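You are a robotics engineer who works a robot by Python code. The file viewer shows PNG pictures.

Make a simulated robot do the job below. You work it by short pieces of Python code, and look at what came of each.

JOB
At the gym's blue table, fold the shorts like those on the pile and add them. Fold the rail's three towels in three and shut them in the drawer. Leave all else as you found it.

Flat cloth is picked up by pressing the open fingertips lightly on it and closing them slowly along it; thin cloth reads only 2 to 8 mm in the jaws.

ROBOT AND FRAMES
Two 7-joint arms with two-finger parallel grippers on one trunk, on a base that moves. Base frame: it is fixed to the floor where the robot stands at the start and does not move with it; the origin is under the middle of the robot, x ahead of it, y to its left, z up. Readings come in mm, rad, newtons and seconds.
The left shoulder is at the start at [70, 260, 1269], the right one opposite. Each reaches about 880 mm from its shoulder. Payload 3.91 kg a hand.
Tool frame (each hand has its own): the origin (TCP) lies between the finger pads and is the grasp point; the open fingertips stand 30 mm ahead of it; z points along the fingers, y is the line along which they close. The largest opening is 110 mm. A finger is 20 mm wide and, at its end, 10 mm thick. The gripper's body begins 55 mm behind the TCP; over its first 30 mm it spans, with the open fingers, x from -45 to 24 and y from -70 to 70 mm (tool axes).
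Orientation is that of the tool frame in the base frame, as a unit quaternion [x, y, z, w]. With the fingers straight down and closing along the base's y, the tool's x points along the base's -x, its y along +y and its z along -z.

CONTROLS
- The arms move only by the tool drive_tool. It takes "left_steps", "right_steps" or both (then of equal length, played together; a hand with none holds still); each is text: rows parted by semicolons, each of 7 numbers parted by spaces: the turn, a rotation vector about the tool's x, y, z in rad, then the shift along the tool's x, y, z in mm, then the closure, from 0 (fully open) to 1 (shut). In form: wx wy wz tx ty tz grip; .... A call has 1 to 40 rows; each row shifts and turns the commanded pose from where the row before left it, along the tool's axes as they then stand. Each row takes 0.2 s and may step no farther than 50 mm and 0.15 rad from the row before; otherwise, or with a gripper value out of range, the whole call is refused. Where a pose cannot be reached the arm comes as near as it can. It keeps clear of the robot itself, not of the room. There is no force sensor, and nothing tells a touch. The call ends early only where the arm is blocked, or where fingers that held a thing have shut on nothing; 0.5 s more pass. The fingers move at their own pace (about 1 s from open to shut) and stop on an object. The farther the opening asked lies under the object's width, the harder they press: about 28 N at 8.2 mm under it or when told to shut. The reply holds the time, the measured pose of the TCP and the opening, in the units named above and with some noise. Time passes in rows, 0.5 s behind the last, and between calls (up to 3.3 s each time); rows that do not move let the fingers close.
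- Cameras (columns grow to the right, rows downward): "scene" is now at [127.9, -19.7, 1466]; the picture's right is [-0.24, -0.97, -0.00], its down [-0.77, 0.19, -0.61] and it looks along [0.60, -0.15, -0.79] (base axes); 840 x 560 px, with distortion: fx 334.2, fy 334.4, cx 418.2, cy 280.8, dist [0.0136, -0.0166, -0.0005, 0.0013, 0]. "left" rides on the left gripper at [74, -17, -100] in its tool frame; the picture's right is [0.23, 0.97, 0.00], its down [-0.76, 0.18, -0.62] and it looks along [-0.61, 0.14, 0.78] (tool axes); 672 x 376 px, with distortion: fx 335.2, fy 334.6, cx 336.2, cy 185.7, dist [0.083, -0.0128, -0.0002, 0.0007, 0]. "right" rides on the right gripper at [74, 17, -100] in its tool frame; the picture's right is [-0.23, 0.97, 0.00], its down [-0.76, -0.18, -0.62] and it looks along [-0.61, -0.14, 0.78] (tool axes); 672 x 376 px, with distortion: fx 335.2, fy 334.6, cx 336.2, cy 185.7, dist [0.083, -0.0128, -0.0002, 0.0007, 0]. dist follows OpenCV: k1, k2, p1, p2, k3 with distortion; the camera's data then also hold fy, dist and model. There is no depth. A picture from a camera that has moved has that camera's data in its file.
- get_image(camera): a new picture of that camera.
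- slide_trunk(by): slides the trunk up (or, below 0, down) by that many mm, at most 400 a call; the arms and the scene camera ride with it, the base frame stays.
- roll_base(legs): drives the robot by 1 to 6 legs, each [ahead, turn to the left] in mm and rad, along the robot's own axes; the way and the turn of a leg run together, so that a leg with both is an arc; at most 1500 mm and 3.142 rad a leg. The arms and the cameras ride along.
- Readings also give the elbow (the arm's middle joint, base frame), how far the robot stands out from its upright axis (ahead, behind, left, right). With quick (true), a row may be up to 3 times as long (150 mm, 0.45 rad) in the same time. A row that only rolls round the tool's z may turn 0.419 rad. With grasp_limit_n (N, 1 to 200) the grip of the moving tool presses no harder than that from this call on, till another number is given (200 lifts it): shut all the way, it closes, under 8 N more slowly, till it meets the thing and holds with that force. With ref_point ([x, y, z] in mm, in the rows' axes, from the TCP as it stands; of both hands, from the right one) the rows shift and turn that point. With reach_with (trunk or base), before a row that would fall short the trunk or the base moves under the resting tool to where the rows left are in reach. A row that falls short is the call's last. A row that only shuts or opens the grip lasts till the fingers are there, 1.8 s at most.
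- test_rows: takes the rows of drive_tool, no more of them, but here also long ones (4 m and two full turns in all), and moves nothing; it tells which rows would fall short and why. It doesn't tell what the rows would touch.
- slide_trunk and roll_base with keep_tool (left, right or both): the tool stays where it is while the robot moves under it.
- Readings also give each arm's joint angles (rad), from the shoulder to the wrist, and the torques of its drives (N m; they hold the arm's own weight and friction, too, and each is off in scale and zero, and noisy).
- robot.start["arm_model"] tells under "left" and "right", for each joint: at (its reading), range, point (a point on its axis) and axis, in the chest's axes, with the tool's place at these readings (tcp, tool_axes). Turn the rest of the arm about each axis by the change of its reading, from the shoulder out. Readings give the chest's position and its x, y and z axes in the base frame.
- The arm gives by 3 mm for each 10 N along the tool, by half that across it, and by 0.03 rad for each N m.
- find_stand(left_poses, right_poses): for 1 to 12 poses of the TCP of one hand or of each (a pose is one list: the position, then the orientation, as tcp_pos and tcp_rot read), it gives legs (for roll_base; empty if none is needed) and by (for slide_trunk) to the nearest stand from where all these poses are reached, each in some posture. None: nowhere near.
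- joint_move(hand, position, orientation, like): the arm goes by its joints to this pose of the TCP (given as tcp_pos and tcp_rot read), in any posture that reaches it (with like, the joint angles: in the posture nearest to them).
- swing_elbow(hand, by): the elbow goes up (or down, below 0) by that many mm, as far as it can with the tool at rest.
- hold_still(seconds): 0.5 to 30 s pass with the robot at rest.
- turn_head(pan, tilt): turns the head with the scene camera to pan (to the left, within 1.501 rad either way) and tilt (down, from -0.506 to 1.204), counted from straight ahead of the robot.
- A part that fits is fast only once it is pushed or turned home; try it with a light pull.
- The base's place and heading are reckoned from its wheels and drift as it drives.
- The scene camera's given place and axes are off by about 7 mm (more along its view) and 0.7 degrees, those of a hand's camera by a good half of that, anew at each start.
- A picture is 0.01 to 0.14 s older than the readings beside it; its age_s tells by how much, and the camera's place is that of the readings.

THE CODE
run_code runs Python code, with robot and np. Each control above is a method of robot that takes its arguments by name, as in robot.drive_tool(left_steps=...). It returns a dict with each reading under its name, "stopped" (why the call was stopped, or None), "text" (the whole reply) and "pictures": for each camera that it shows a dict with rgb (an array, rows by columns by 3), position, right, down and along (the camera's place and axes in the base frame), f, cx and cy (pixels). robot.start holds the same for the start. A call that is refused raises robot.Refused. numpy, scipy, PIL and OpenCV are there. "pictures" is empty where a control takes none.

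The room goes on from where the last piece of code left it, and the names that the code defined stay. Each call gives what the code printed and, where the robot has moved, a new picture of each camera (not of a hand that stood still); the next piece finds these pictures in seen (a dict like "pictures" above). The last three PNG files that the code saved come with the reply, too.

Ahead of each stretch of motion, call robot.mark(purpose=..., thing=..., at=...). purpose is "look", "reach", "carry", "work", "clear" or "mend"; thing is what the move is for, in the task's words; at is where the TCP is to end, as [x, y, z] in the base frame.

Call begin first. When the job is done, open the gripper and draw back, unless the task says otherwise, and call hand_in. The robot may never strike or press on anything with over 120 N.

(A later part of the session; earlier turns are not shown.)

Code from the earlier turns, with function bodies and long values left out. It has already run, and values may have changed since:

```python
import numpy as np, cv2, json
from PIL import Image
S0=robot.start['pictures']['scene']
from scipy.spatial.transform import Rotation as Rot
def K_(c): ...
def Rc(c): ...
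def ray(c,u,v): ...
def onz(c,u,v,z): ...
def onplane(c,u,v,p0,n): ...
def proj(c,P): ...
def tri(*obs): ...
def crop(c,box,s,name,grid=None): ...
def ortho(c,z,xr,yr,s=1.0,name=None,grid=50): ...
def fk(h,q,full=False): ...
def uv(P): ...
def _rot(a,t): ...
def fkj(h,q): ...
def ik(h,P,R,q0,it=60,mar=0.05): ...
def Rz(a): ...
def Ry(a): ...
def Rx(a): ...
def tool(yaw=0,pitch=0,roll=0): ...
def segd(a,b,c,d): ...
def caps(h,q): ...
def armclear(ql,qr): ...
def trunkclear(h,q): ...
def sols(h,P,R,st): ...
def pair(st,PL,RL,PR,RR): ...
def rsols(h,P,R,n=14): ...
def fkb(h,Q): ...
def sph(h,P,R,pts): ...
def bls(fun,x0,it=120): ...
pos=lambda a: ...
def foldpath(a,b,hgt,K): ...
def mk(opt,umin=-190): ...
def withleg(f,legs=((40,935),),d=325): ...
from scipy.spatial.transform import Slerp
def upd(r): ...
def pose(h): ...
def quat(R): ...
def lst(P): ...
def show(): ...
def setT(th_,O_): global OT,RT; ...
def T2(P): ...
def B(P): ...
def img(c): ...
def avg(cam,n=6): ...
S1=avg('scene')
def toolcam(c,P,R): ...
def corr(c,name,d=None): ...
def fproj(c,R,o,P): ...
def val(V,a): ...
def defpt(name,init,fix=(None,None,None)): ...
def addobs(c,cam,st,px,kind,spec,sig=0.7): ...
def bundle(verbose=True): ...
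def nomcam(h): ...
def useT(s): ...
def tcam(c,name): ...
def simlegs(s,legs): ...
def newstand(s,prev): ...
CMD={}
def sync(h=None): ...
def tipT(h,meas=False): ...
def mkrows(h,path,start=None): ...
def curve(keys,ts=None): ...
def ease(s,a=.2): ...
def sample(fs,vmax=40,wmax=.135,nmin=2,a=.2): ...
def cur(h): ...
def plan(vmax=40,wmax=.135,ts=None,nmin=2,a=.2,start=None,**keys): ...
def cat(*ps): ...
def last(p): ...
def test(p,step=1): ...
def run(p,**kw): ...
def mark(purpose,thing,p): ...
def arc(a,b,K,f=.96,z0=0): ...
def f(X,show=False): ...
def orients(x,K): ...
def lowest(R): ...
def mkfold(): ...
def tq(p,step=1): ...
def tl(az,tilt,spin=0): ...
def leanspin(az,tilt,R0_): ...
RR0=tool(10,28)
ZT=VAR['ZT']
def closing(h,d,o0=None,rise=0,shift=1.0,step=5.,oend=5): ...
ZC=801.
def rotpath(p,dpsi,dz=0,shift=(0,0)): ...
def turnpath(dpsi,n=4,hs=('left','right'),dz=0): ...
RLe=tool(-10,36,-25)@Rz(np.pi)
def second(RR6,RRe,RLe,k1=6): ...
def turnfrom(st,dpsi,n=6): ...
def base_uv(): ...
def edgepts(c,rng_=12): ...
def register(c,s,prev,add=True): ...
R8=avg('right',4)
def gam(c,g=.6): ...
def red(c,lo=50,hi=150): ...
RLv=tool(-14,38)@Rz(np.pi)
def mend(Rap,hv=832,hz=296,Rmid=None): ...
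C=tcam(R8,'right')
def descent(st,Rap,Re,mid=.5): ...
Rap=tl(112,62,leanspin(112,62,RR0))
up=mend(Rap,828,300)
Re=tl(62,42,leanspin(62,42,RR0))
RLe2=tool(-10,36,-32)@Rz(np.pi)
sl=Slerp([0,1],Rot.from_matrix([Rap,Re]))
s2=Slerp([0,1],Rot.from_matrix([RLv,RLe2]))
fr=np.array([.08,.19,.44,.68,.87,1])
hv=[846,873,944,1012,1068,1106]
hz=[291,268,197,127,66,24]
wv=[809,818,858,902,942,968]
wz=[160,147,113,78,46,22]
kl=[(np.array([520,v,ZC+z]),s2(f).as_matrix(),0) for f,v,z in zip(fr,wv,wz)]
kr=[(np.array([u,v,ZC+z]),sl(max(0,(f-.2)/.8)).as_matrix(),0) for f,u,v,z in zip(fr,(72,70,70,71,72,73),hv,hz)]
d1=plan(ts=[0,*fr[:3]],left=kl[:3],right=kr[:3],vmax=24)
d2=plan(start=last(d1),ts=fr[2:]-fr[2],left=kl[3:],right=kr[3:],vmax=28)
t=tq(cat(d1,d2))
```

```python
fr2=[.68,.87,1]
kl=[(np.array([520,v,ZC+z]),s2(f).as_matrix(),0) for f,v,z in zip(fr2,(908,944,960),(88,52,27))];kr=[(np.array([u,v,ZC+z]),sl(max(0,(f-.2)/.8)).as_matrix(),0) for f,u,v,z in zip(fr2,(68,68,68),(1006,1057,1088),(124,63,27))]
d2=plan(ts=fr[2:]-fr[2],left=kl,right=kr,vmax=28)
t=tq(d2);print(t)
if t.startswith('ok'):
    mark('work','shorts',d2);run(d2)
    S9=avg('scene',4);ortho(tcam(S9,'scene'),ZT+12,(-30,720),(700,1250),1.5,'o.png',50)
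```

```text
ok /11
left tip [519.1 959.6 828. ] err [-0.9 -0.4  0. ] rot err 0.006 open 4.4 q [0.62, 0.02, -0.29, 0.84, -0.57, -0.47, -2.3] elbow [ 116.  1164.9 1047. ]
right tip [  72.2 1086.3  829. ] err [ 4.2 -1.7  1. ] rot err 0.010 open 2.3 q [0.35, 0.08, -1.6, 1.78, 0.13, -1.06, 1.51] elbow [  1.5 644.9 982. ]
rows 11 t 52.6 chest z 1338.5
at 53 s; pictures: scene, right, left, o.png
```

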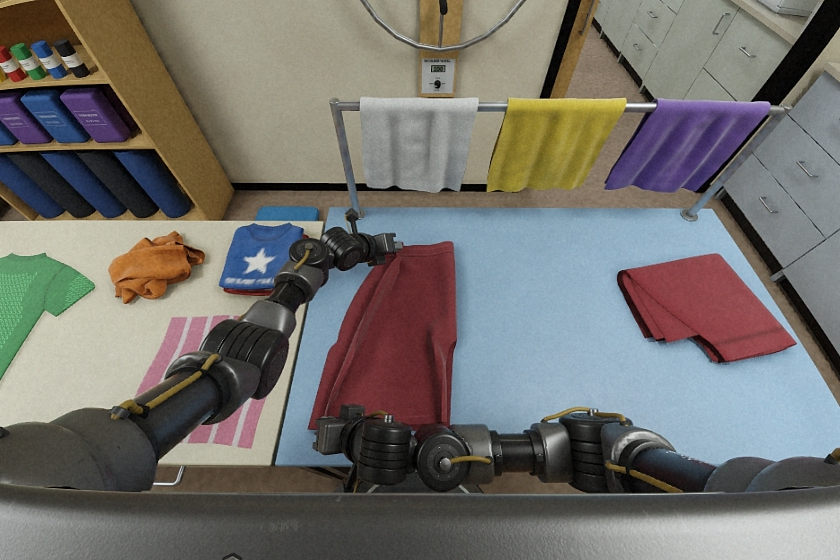

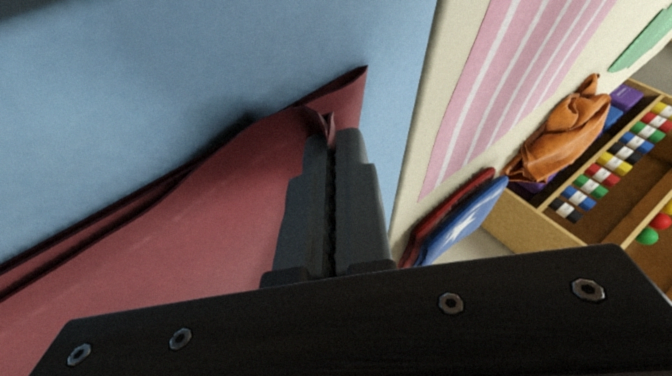

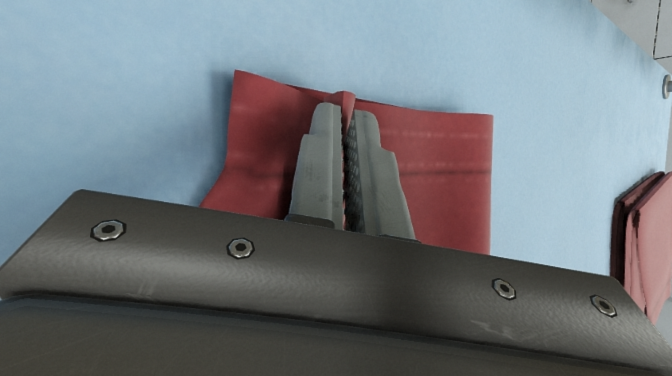

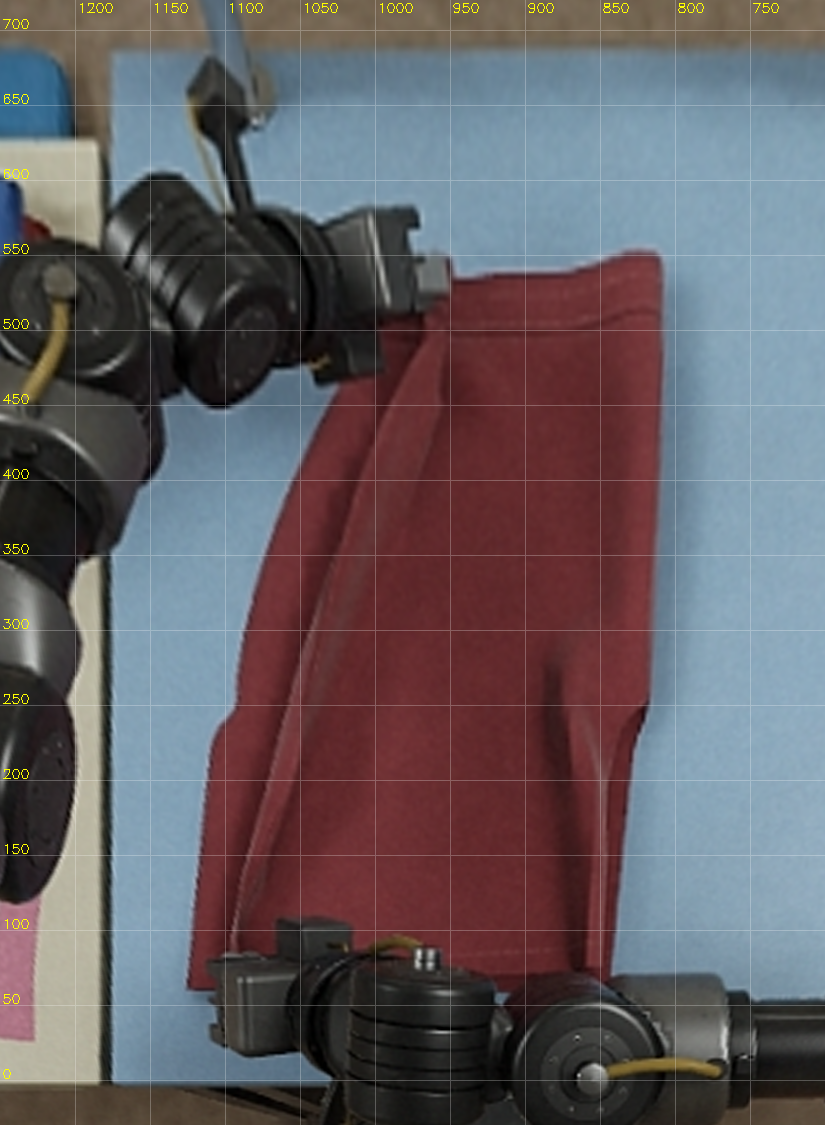

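```python
tl_,Rl,_=cur('left');tr_,Rr,_=cur('right')
A=lambda *a:np.array(a,float)
p=plan(ts=[0,1,2.6,4.2,6],left=[(tl_+A(0,5,0),Rl,0.01),(tl_+A(0,10,5),Rl,26),(tl_+A(0,48,8),Rl,26),(tl_+A(-5,70,70),Rl,26)],right=[(tr_+A(0,2,0),Rr,0.01),(tr_+A(0,7,0),Rr,26),(tr_+A(0,38,2),Rr,26),(tr_+A(8,42,60),Rr,26)],vmax=20,nmin=11,a=.1)
for h in p: p[h]=[(t,R,0 if o<7 else max(o,14)) for t,R,o in p[h]]
t=tq(p);print(t,[round(k[2]) for k in p['left']])
if t.startswith('ok'):
    mark('clear','shorts',p);run(p)
    S9=avg('scene',4);ortho(tcam(S9,'scene'),ZT+12,(-30,720),(700,1250),1.5,'o.png',50)
```

```text
ok /16 [0, 0, 0, 0, 14, 19, 26, 26, 26, 26, 26, 26, 26, 26, 26, 26]
left tip [ 515.  1030.9  898.1] err [0.  0.9 0.1] rot err 0.004 open 25.4 q [0.58, 0.15, -0.15, 1.13, -0.85, -0.64, -2.1] elbow [ 104.8 1215.3 1043. ]
right tip [  75.5 1129.2  888. ] err [-0.5 -0.8  0. ] rot err 0.004 open 25.3 q [0.33, -0.05, -1.47, 1.82, -0.02, -1.23, 1.52] elbow [ -3.1 694.7 984. ]
rows 16 t 56.2 chest z 1338.3
at 56 s; pictures: scene, right, left, o.png
```

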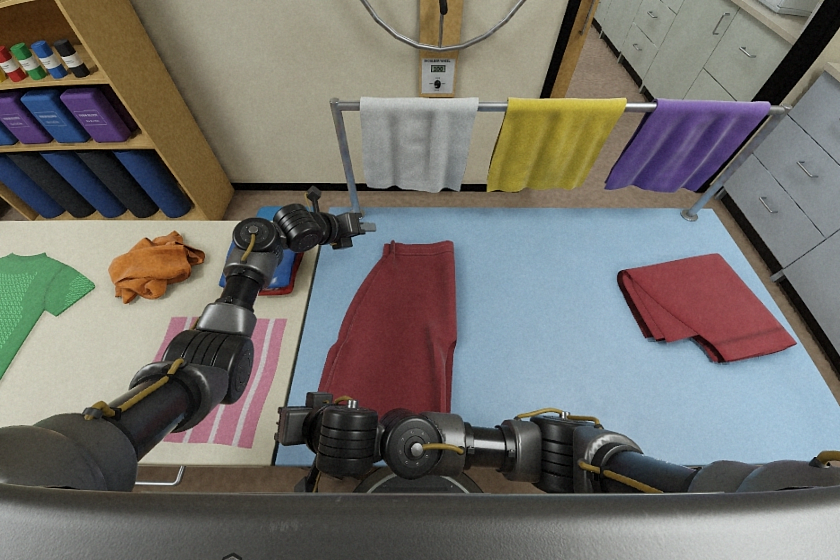

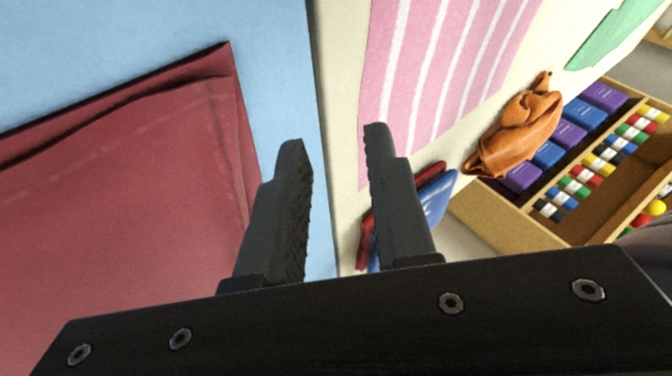

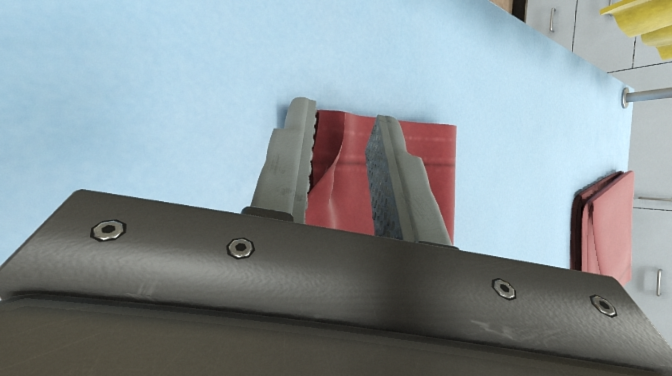

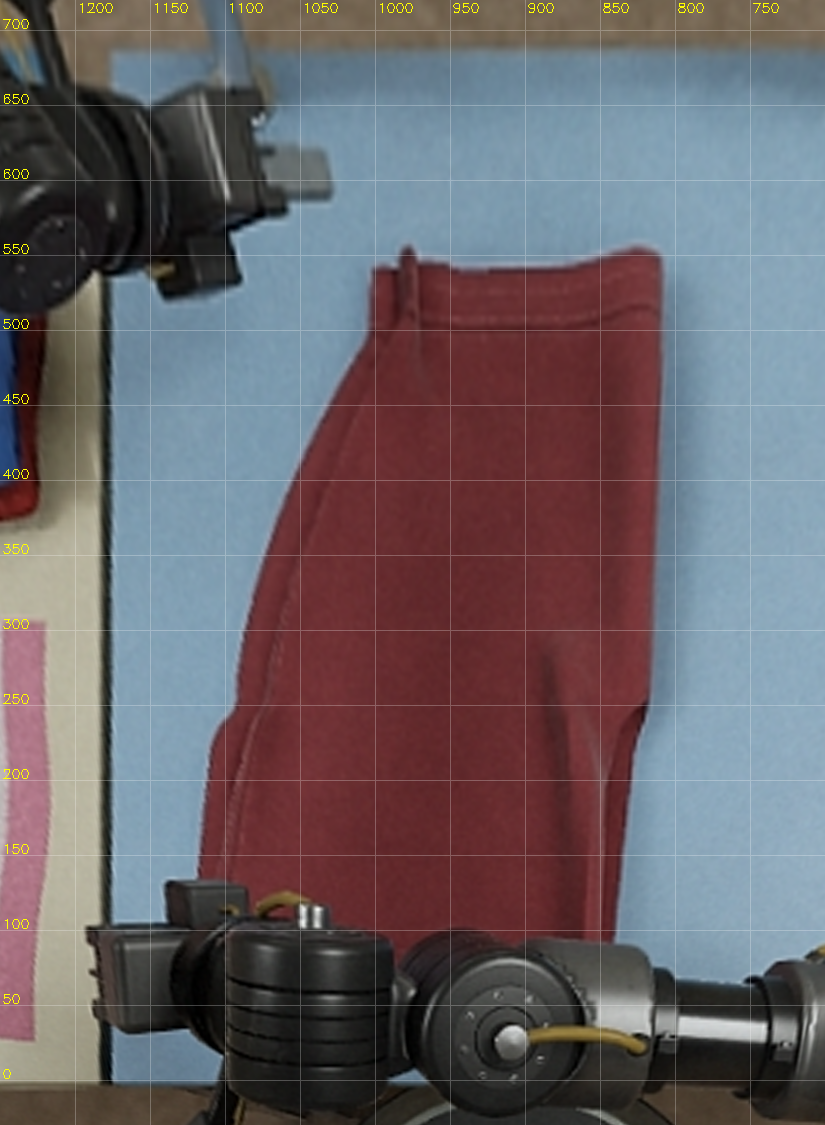

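```python
L10=avg('left',4);R10=avg('right',3);S10=avg('scene',6)
crop(gam(L10,.8),(270,80,480,260),6,'a.png',10);crop(gam(S10,.7),(365,225,470,290),12,'b.png',10);crop(gam(R10,.8),(0,20,300,300),4,'c.png',20)
```

```text
at 56 s; pictures: a.png, b.png, c.png
```

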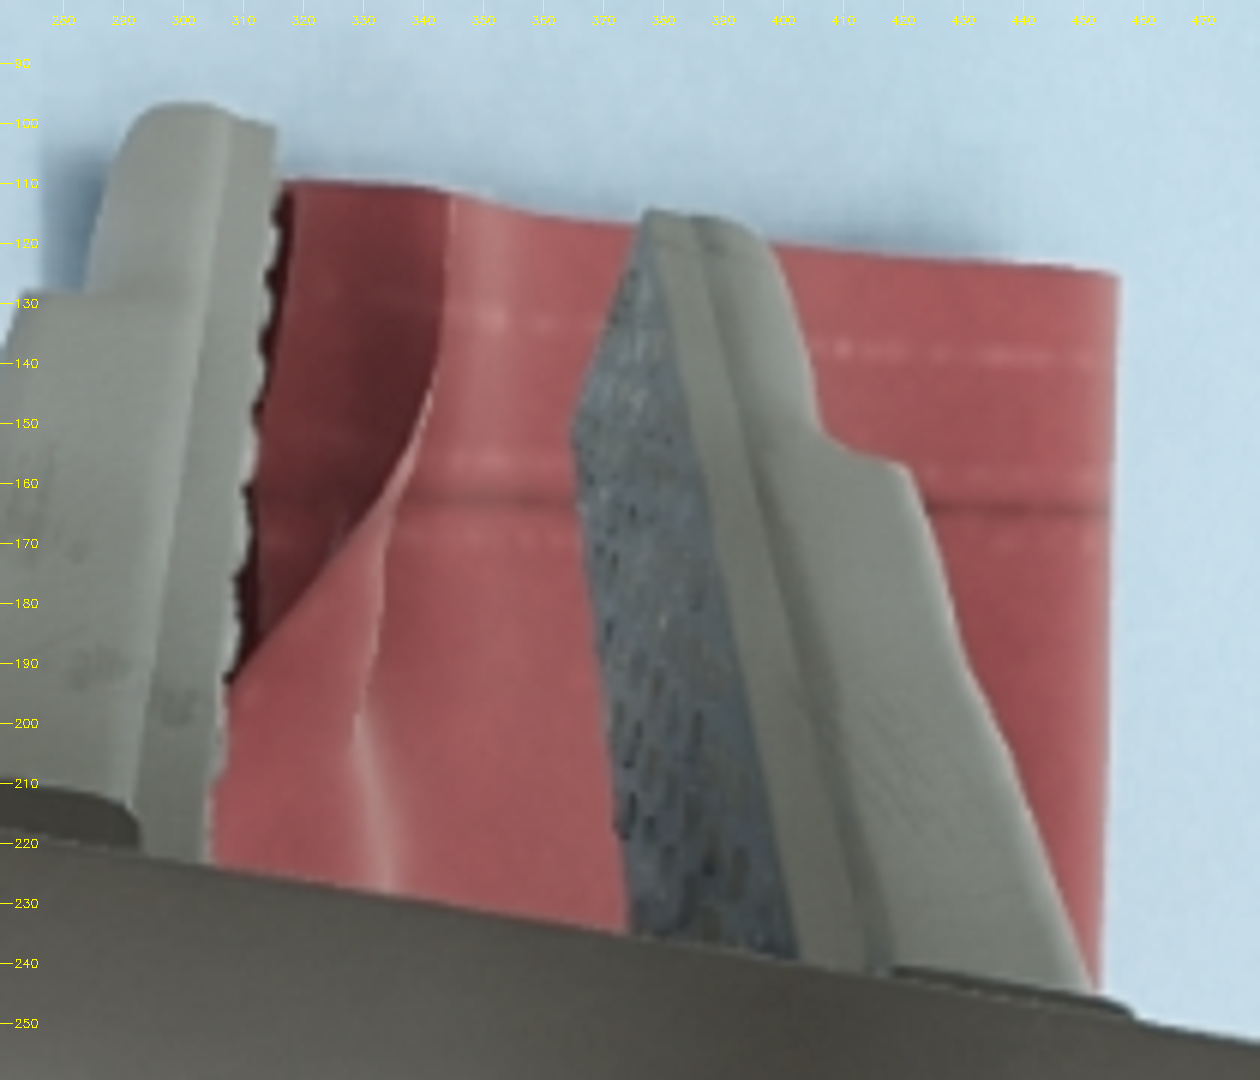

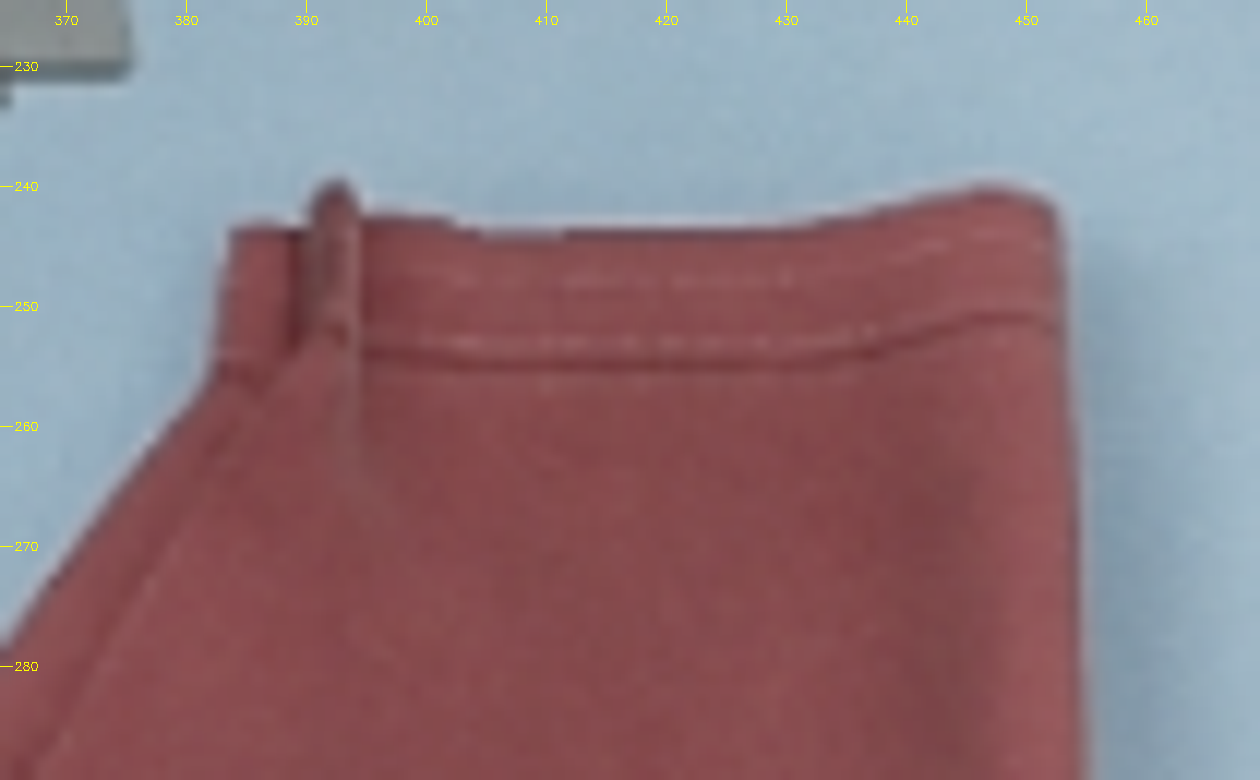

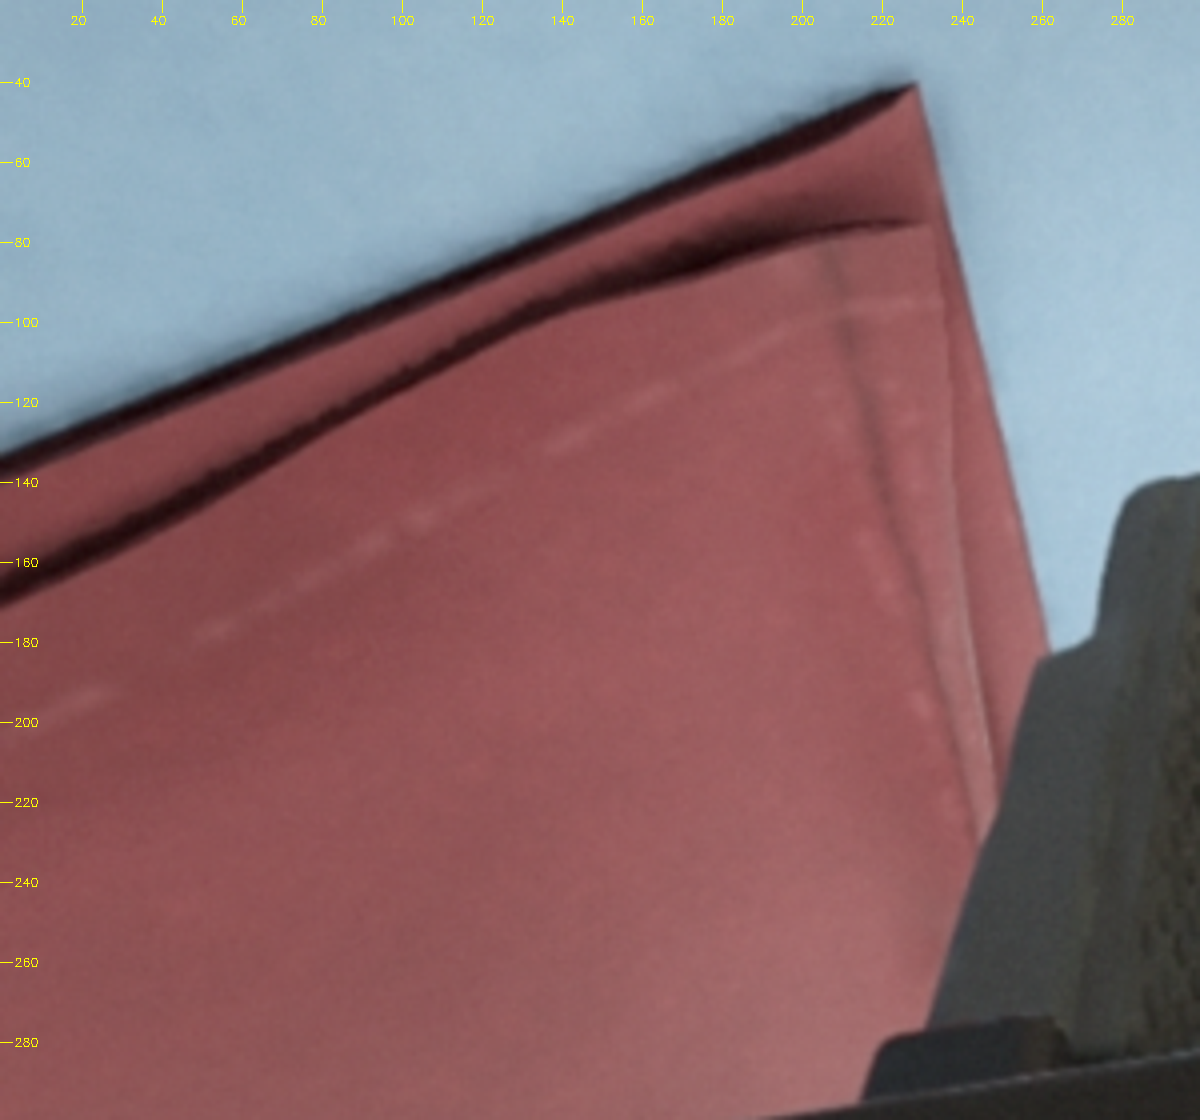

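```python
RL2=tool(-18,25)@Rz(np.pi);RR2=tool(18,25)
def outer_down(R,outdir,deg):
    """turn about the horizontal axis across the closing line so that the finger toward outdir stands lower"""
    y=R[:,1]*np.sign(R[:,1]@np.array(outdir,float));ax=np.cross([0,0,1.],y);ax/=np.linalg.norm(ax);return _rot(ax,np.radians(deg))@R
RL2=outer_down(RL2,(0,1,0),3);RR2=outer_down(RR2,(0,-1,0),3);print(RL2.round(2).tolist(),RR2.round(2).tolist())
GL=A(516,986,ZC);GRt=A(514,821,ZC)
ap=plan(ts=[0,2,3],left=[(GL+A(0,18,85),RL2,50),(GL+A(0,0,50),RL2,50)],right=[(GRt+A(-90,25,120),tl(25,28,5),42),(GRt+A(0,0,50),RR2,42)])
g={'left':[(GL+A(0,0,5),RL2,50),(GL+A(0,-21,5),RL2,0)],'right':[(GRt+A(0,0,5),RR2,42),(GRt+A(0,17,5),RR2,0)]}
RL2a=tool(-22,48)@Rz(np.pi);RR2a=tool(22,48)
fo=plan(start=last(g),left=[(A(275,965,ZC+245),RL2a,0)],right=[(A(275,838,ZC+245),RR2a,0)])
t=tq(cat(ap,g));print(t,tq(cat(ap,g,fo)))
if t.startswith('ok'):
    mark('reach','shorts',ap);run(ap)
```

```text
[[0.87, -0.31, 0.39], [-0.26, -0.95, -0.18], [0.42, 0.05, -0.91]] [[-0.87, -0.31, 0.39], [-0.26, 0.95, 0.18], [-0.42, 0.05, -0.91]]
ok /29 ok /40
left tip [516.2 985.6 850.6] err [ 0.2 -0.4 -0.4] rot err 0.003 open 49.4 q [0.85, 0.03, -0.57, 0.79, -0.73, -0.93, -2.23] elbow [ 173.9 1159.8 1107. ]
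right tip [514.5 822.6 849.3] err [ 0.5  1.6 -1.7] rot err 0.006 open 42.4 q [1.12, 0.11, -1.38, 0.75, -0.83, -0.4, 1.61] elbow [ 215.   632.2 1177. ]
rows 27 t 63.6 chest z 1337.4
at 64 s; pictures: scene, right, left
```

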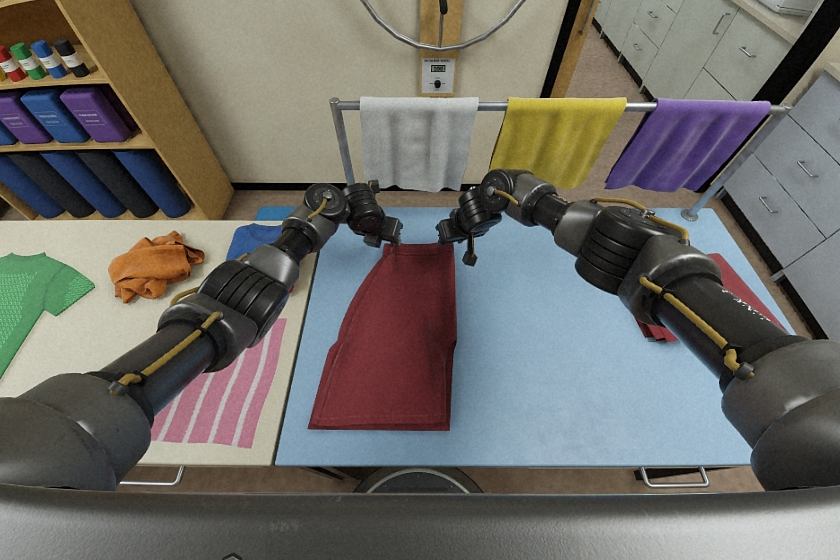

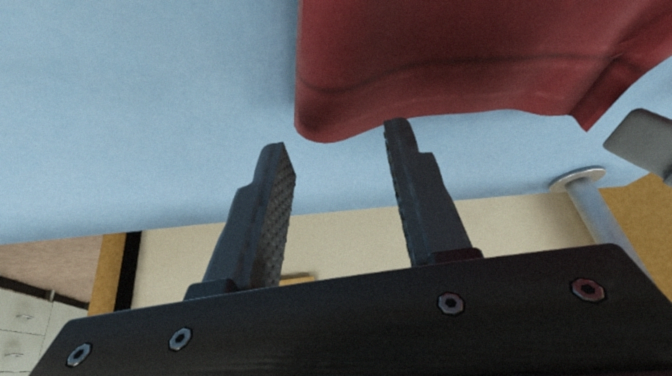

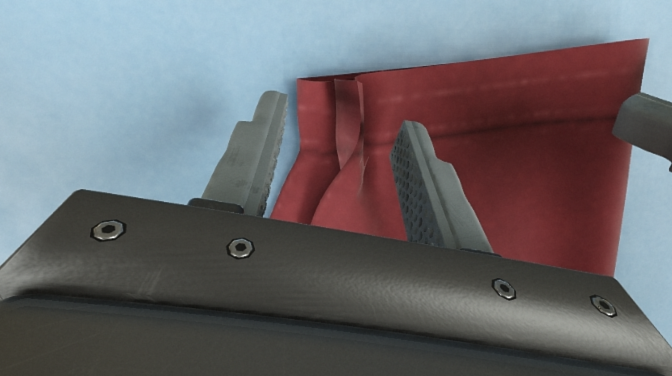

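```python
def overlay(c,name,polys,box=None,s=3,fn='a.png',g=.8):
    C=tcam(c,name);a=gam(c,g)['rgb'];box=box or (0,0,a.shape[1],a.shape[0])
    im=np.array(Image.fromarray(a).crop(box).resize((int((box[2]-box[0])*s),int((box[3]-box[1])*s)),Image.BICUBIC))
    for P in polys:
        p=((proj(C,P)-box[:2]+.5)*s).round().astype(np.int32);cv2.polylines(im,[p],len(p)>2,(0,255,0),1)
    Image.fromarray(im).save(fn)
def tips(t,R,o): return [np.array([t+R@[x,sg*y,0] for x,y in((10,o/2),(-10,o/2),(-10,o/2+10),(10,o/2+10))]) for sg in(1,-1)]
Lc=avg('left',3);Rc_=avg('right',3)
overlay(Lc,'left',tips(GL+A(0,0,6),RL2,50),(200,40,480,240),4,'a.png');overlay(Rc_,'right',tips(GRt+A(0,0,6),RR2,42),(220,0,500,200),4,'b.png')
CL=tcam(Lc,'left');CR=tcam(Rc_,'right')
print('bottom corner',onz(CL,297,79,ZT+12),'fold corner',tri((CL,648,38),(CR,303,134)),'up corner',tri((CL,357,80),(CR,586,130)))
```

```text
bottom corner [ 539.3 1001.2  807.2] fold corner (array([539. , 811.9, 820. ]), [0.4, 0.4]) up corner (array([535.7, 973.4, 832. ]), [0.5, 0.5])
at 64 s; pictures: a.png, b.png
```

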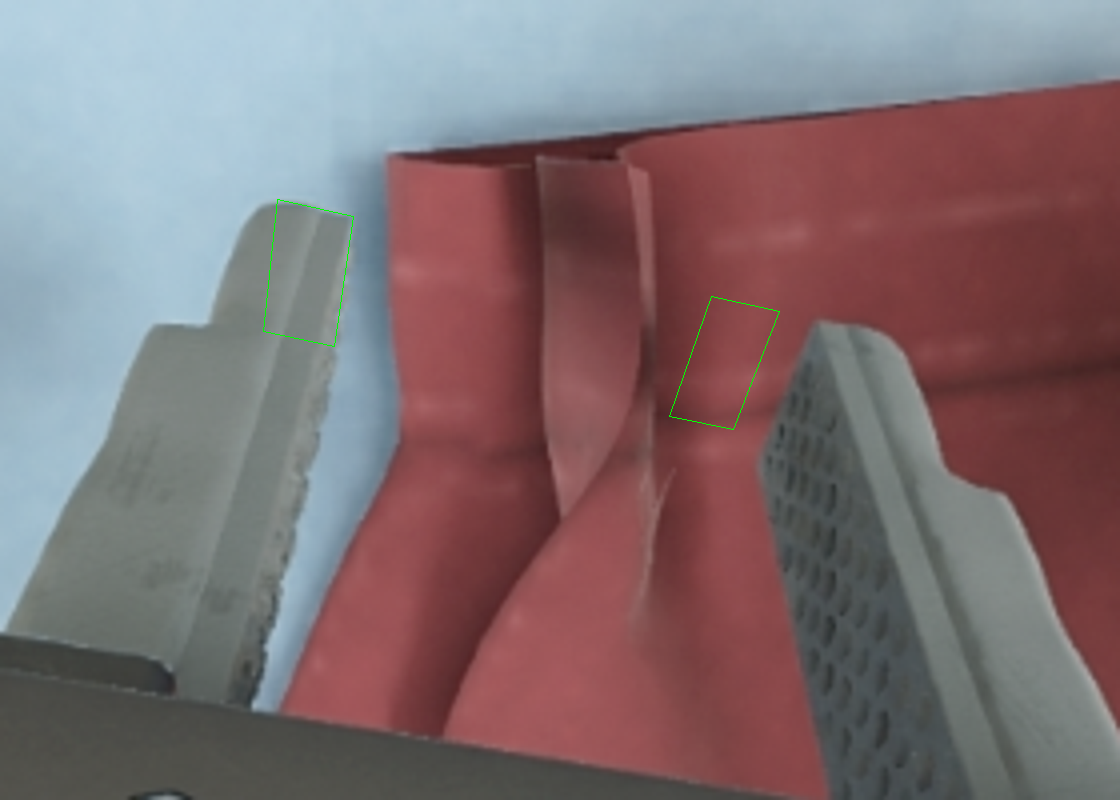

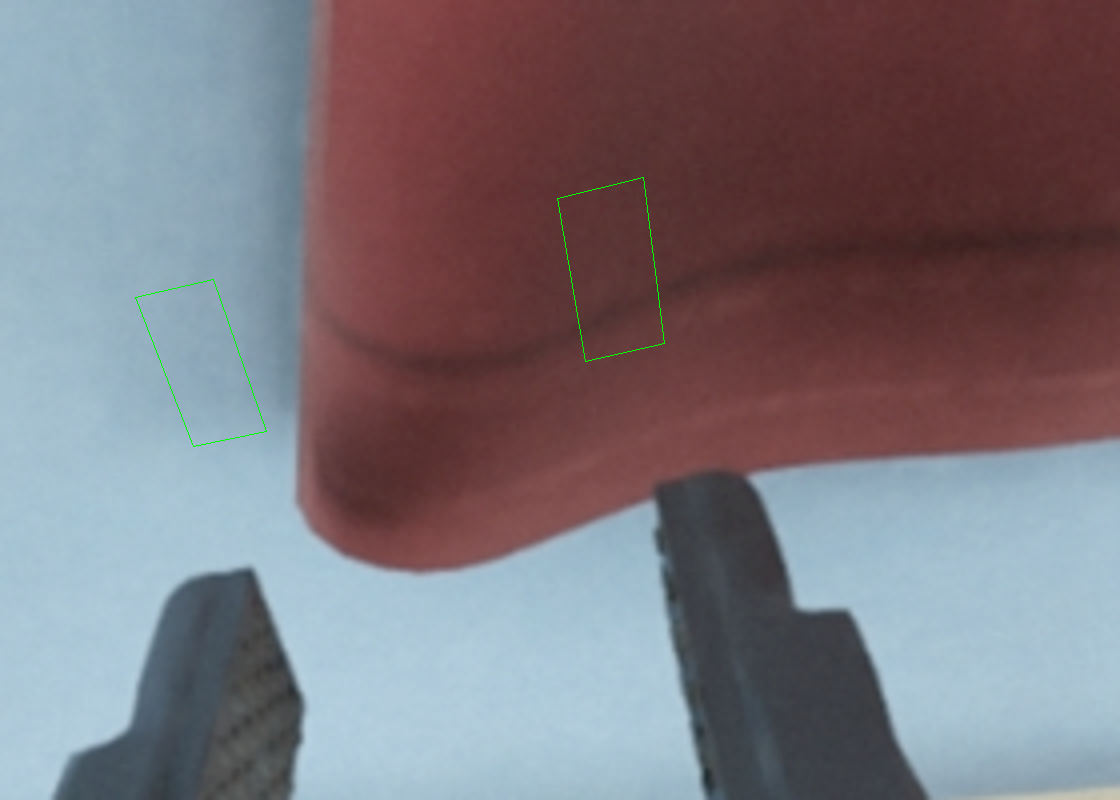

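```python
GL=A(519,982,ZC+3);GRt=A(517,823,ZC+3)
p=plan(left=[(GL,RL2,50)],right=[(GRt,RR2,42)],vmax=14,a=.3)
mark('reach','shorts',p);run(p)
p={'left':closing('left',(0,-1,0),rise=1.5,step=5.3,oend=8),'right':closing('right',(0,1,0),rise=1.5,step=4.2,oend=7)};print({h:len(p[h]) for h in p})
mark('work','shorts',p);run(p)
```

```text
left tip [519.1 982.  808.2] err [0.1 0.  4.2] rot err 0.008 open 49.2 q [0.88, -0.02, -0.65, 0.56, -0.57, -0.75, -2.35] elbow [ 178.8 1139.1 1115. ]
right tip [517.4 824.1 808.4] err [0.4 1.1 4.4] rot err 0.012 open 42.2 q [1.08, -0.0, -1.4, 0.46, -0.72, -0.27, 1.47] elbow [ 207.6  675.5 1164. ]
rows 5 t 65.1 chest z 1337.7
{'left': 10, 'right': 10}
left tip [513.7 962.  810.3] err [ 1.2 -0.1  3.7] rot err 0.006 open 6.3 q [0.86, -0.05, -0.62, 0.58, -0.54, -0.8, -2.37] elbow [ 174.3 1128.8 1111. ]
right tip [512.6 840.3 809.9] err [1.  0.7 3.4] rot err 0.007 open 8.9 q [1.08, -0.02, -1.4, 0.48, -0.73, -0.31, 1.48] elbow [ 206.9  682.7 1164. ]
rows 10 t 67.3 chest z 1338.5
at 67 s; pictures: scene, right, left
```

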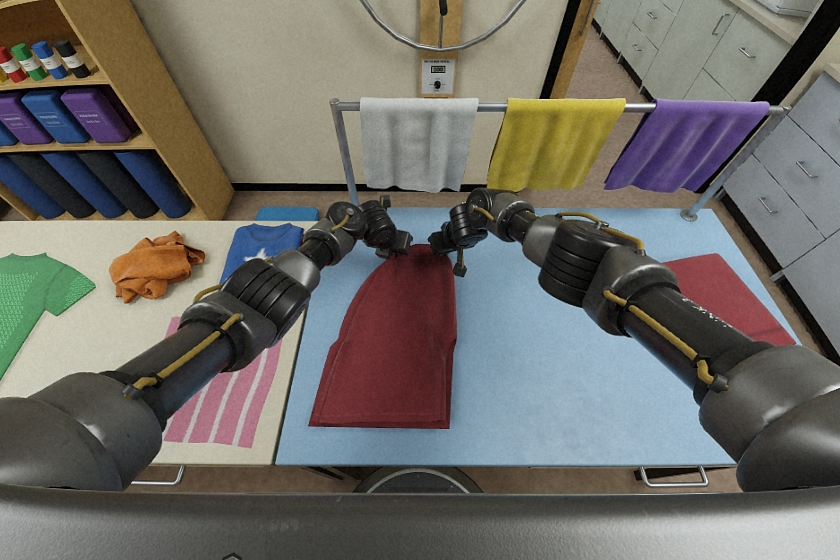

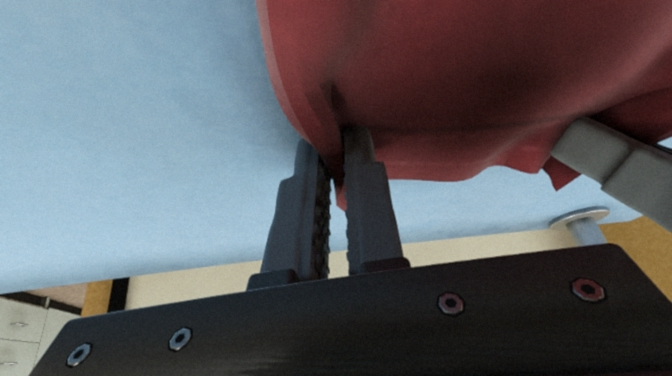

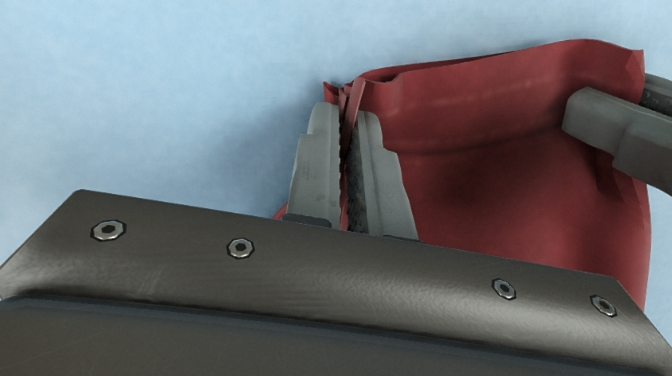

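```python
RL2a=tool(-20,50)@Rz(np.pi);RR2a=tool(20,50)
fo=plan(ts=[0,.13,1],left=[(A(492,962,ZC+42),RL2,0),(A(272,963,ZC+250),RL2a,0)],right=[(A(492,840,ZC+42),RR2,0),(A(272,839,ZC+250),RR2a,0)],vmax=30)
t=tq(fo);print(t)
if t.startswith('ok'):
    mark('work','shorts',fo);run(fo)
```

```text
right hand would fall short: row 13, 14, 15 (row 13: joint 5, 7 at its end (1 is at the shoulder); short by 11.0 mm and 0.017 rad; another posture of  /16
at 67 s; pictures: scene
```

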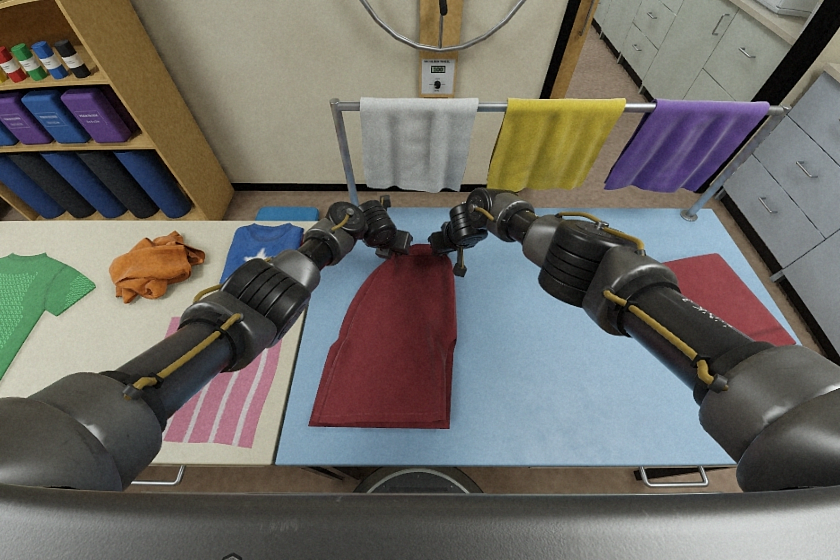

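```python
def pairR(yaw,pitch,roll=0): return tool(-yaw,pitch,-roll)@Rz(np.pi),tool(yaw,pitch,roll)
def fold2(ap_,en,back):
    La,Ra=pairR(*ap_);Le,Re=pairR(*en)
    fo=plan(ts=[0,.13,1],left=[(A(492,962,ZC+42),RL2,0),(A(272,963,ZC+250),La,0)],right=[(A(492,840,ZC+42),RR2,0),(A(272,839,ZC+250),Ra,0)],vmax=30)
    bk=cat(*[rotpath({h:[fo[h][-1]] for h in fo},0,0,(-back*(i+1)/4,0)) for i in range(4)])
    dn=plan(start=last(fo),left=[(A(42,963,ZC+32),Le,0)],right=[(A(42,839,ZC+32),Re,0)],vmax=30)
    return fo,bk,dn,rotpath(dn,0,0,(-back,0))
for ap_ in ((20,35),(20,42),(30,45),(30,55),(20,62),(25,70)):
    for en,back in (((20,45),180),((20,58),240)):
        fo,bk,dn,dn2=fold2(ap_,en,back);print(ap_,en,back,len(fo['left']),tq(fo)[:90],'|',tq(cat(fo,bk,dn2))[:120])
```

```text
(20, 35) (20, 45) 180 16 right hand would fall short: row 14, 15 (row 14: joint 5, 7 at its end (1 is at the should | right hand would fall short: row 14, 15 (row 14: joint 5, 7 at its end (1 is at the shoulder); short by 25.0 mm and 0.01
(20, 35) (20, 58) 240 16 right hand would fall short: row 14, 15 (row 14: joint 5, 7 at its end (1 is at the should | right hand would fall short: row 14, 15, 16, 17 (row 14: joint 5, 7 at its end (1 is at the shoulder); short by 25.0 mm 
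(20, 42) (20, 45) 180 16 right hand would fall short: row 13, 14, 15 (row 13: joint 5, 7 at its end (1 is at the sh | right hand would fall short: row 13, 14, 15 (row 13: joint 5, 7 at its end (1 is at the shoulder); short by 7.0 mm and 0
(20, 42) (20, 58) 240 16 right hand would fall short: row 13, 14, 15 (row 13: joint 5, 7 at its end (1 is at the sh | right hand would fall short: row 13, 14, 15, 16, 17 (row 13: joint 5, 7 at its end (1 is at the shoulder); short by 7.0 
(30, 45) (20, 45) 180 16 ok /16 | ok /34
(30, 45) (20, 58) 240 16 ok /16 | ok /34
(30, 55) (20, 45) 180 16 ok /16 | ok /34
(30, 55) (20, 58) 240 16 ok /16 | ok /34
(20, 62) (20, 45) 180 16 right hand would fall short: row 13, 14, 15 (row 13: joint 5, 7 at its end (1 is at the sh | left hand would fall short: row 18 (row 18: the arm can't take that pose from this posture; short by 20.0 mm and 0.0 rad
(20, 62) (20, 58) 240 16 right hand would fall short: row 13, 14, 15 (row 13: joint 5, 7 at its end (1 is at the sh | left hand would fall short: row 18 (row 18: joint 5 at its end (1 is at the shoulder); short by 55.0 mm and 0.0 rad; ano
(25, 70) (20, 45) 180 16 left hand would fall short: row 14, 15 (row 14: joint 7 at its end (1 is at the shoulder); | left hand would fall short: row 14, 15 (row 14: joint 7 at its end (1 is at the shoulder); short by 20.0 mm and 0.087 ra
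(25, 70) (20, 58) 240 16 left hand would fall short: row 14, 15 (row 14: joint 7 at its end (1 is at the shoulder); | left hand would fall short: row 14, 15, 16, 17 (row 14: joint 7 at its end (1 is at the shoulder); short by 20.0 mm and
at 67 s; pictures: scene
```

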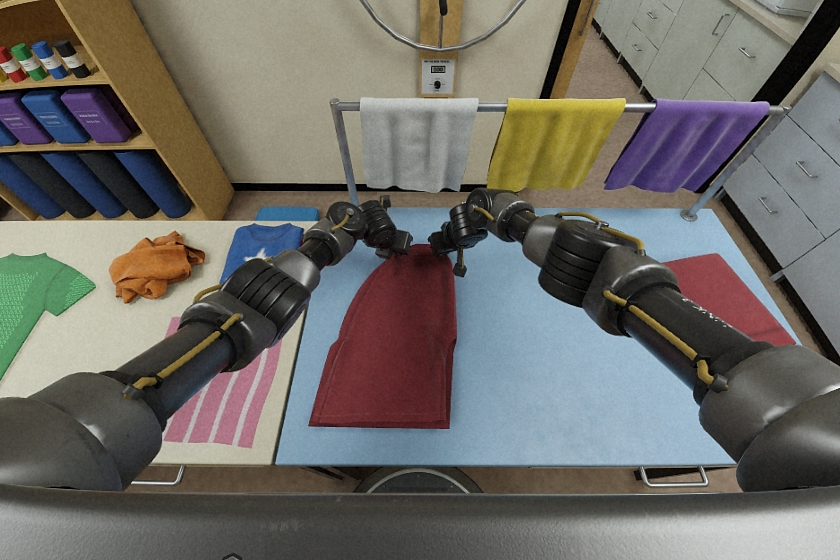

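```python
fo,bk,dn,dn2=fold2((30,50),(22,55),220);t=tq(cat(fo,bk,dn2));print(t)
if t.startswith('ok'):
    mark('work','shorts',fo);run(fo)
```

```text
ok /34
left tip [ 273.   963.  1051.2] err [1.  0.  0.2] rot err 0.004 open 5.2 q [1.7, 0.22, -2.09, 2.41, -1.14, -1.14, 0.01] elbow [ 246.4 1221.6 1369. ]
right tip [ 272.8  838.5 1049.9] err [ 0.8 -0.5 -1.1] rot err 0.006 open 8.2 q [1.67, 0.3, -2.06, 2.41, -1.07, -1.14, 3.0] elbow [ 240.4  559.4 1359. ]
rows 16 t 73.2 chest z 1336.2
at 73 s; pictures: scene, right, left
```

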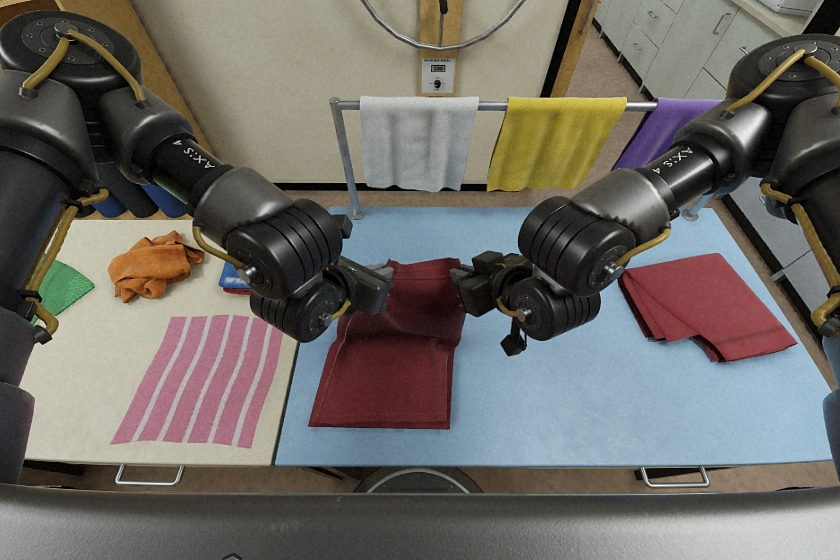

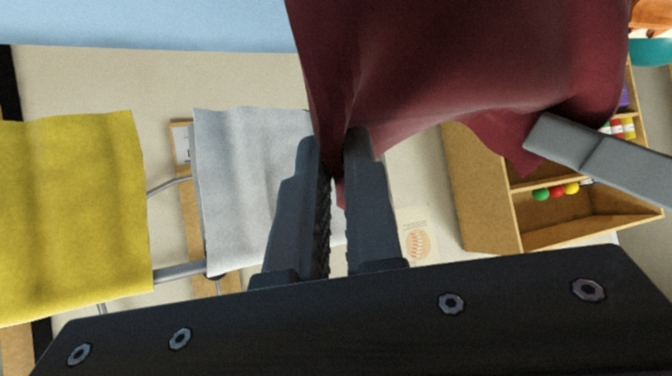

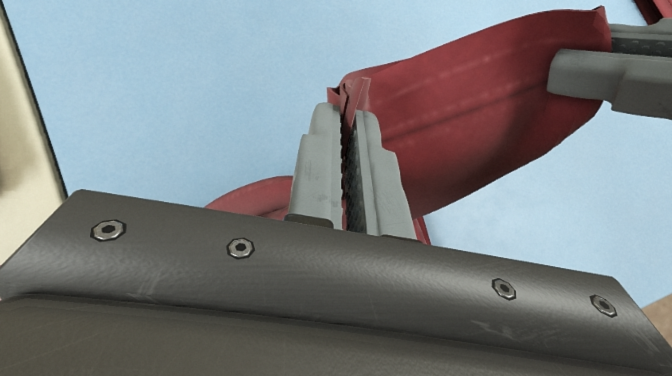

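```python
useT('s0');a=ortho(tcam(S0,'scene'),0,(-1100,300),(-700,1700),.45,'a.png',200);b=ortho(tcam(S1,'scene'),0,(-1100,300),(-700,1700),.45,'b.png',200);useT('s3')
```

```text
at 73 s; pictures: a.png, b.png
```

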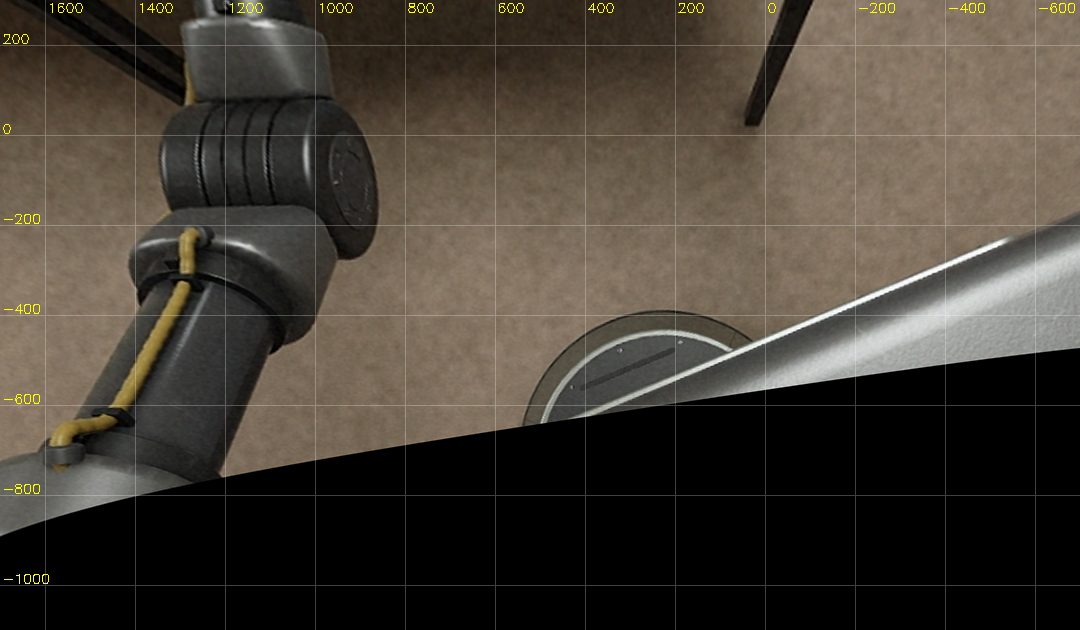

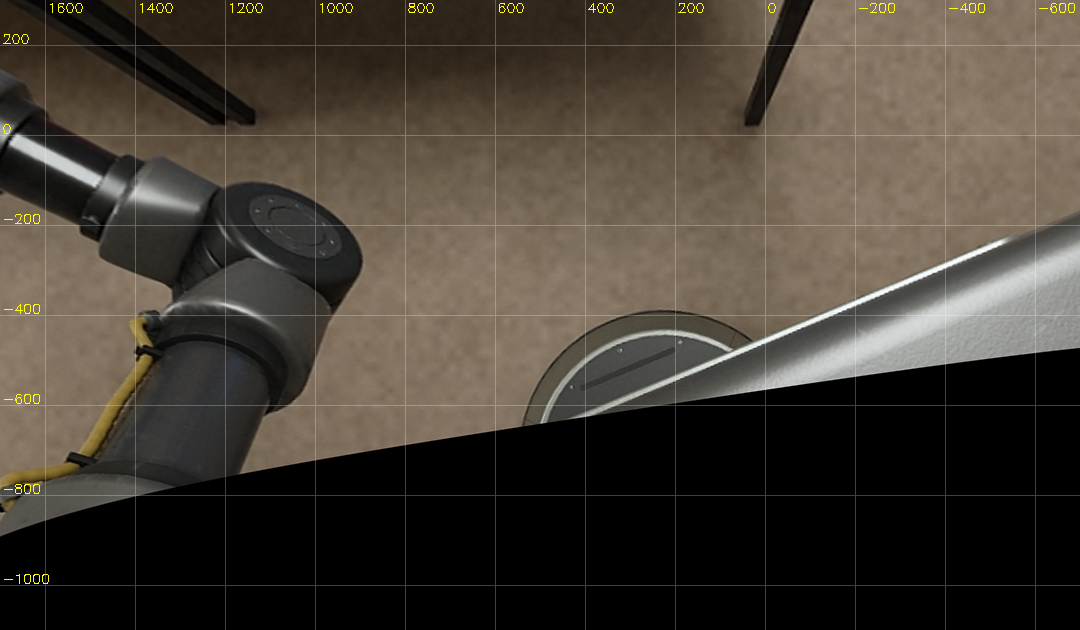

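```python
robot.mark(purpose='work',thing='shorts',at=lst(pose('left')[0]))
r=upd(robot.roll_base(legs=[[-200,0]],keep_tool='both'));show()
S11=avg('scene',3);register(S11,'s4','s3');sync()
for h in CMD: print(h,tipT(h)[0])
crop(gam(S11,.7),(300,170,520,380),5,'a.png',10)
```

```text
t 77.9 base [531.3, 498.8, -0.379] chest [533.9, 502.7, 1336.7]
left tcp [1165.1  329.9 1070.3] uv [ 253.8  976.2 1070.3] z [0.66, -0.38, -0.64] y [-0.5, -0.87, 0.0] open 5.2 q [1.49, 0.47, -1.78, 1.73, -0.56, -0.62, -1.13]
right tcp [1111.2  192.5 1069.4] uv [ 254.   828.6 1069.4] z [0.66, 0.39, -0.64] y [-0.51, 0.86, 0.0] open 8.2 q [1.49, 0.48, -1.78, 1.73, -0.56, -0.6, 1.99]
reg s4 [-21.31, 575.62, -485.67] {'F': (39, 0.01), 'B': (10, -0.0), 'R': (16, 0.49), 'L': (15, -0.28)} base [-398.   905.6   -0.2]
left [ 272.7  962.4 1051.1]
right [ 272.3  838.1 1050.1]
at 78 s; pictures: scene, a.png
```

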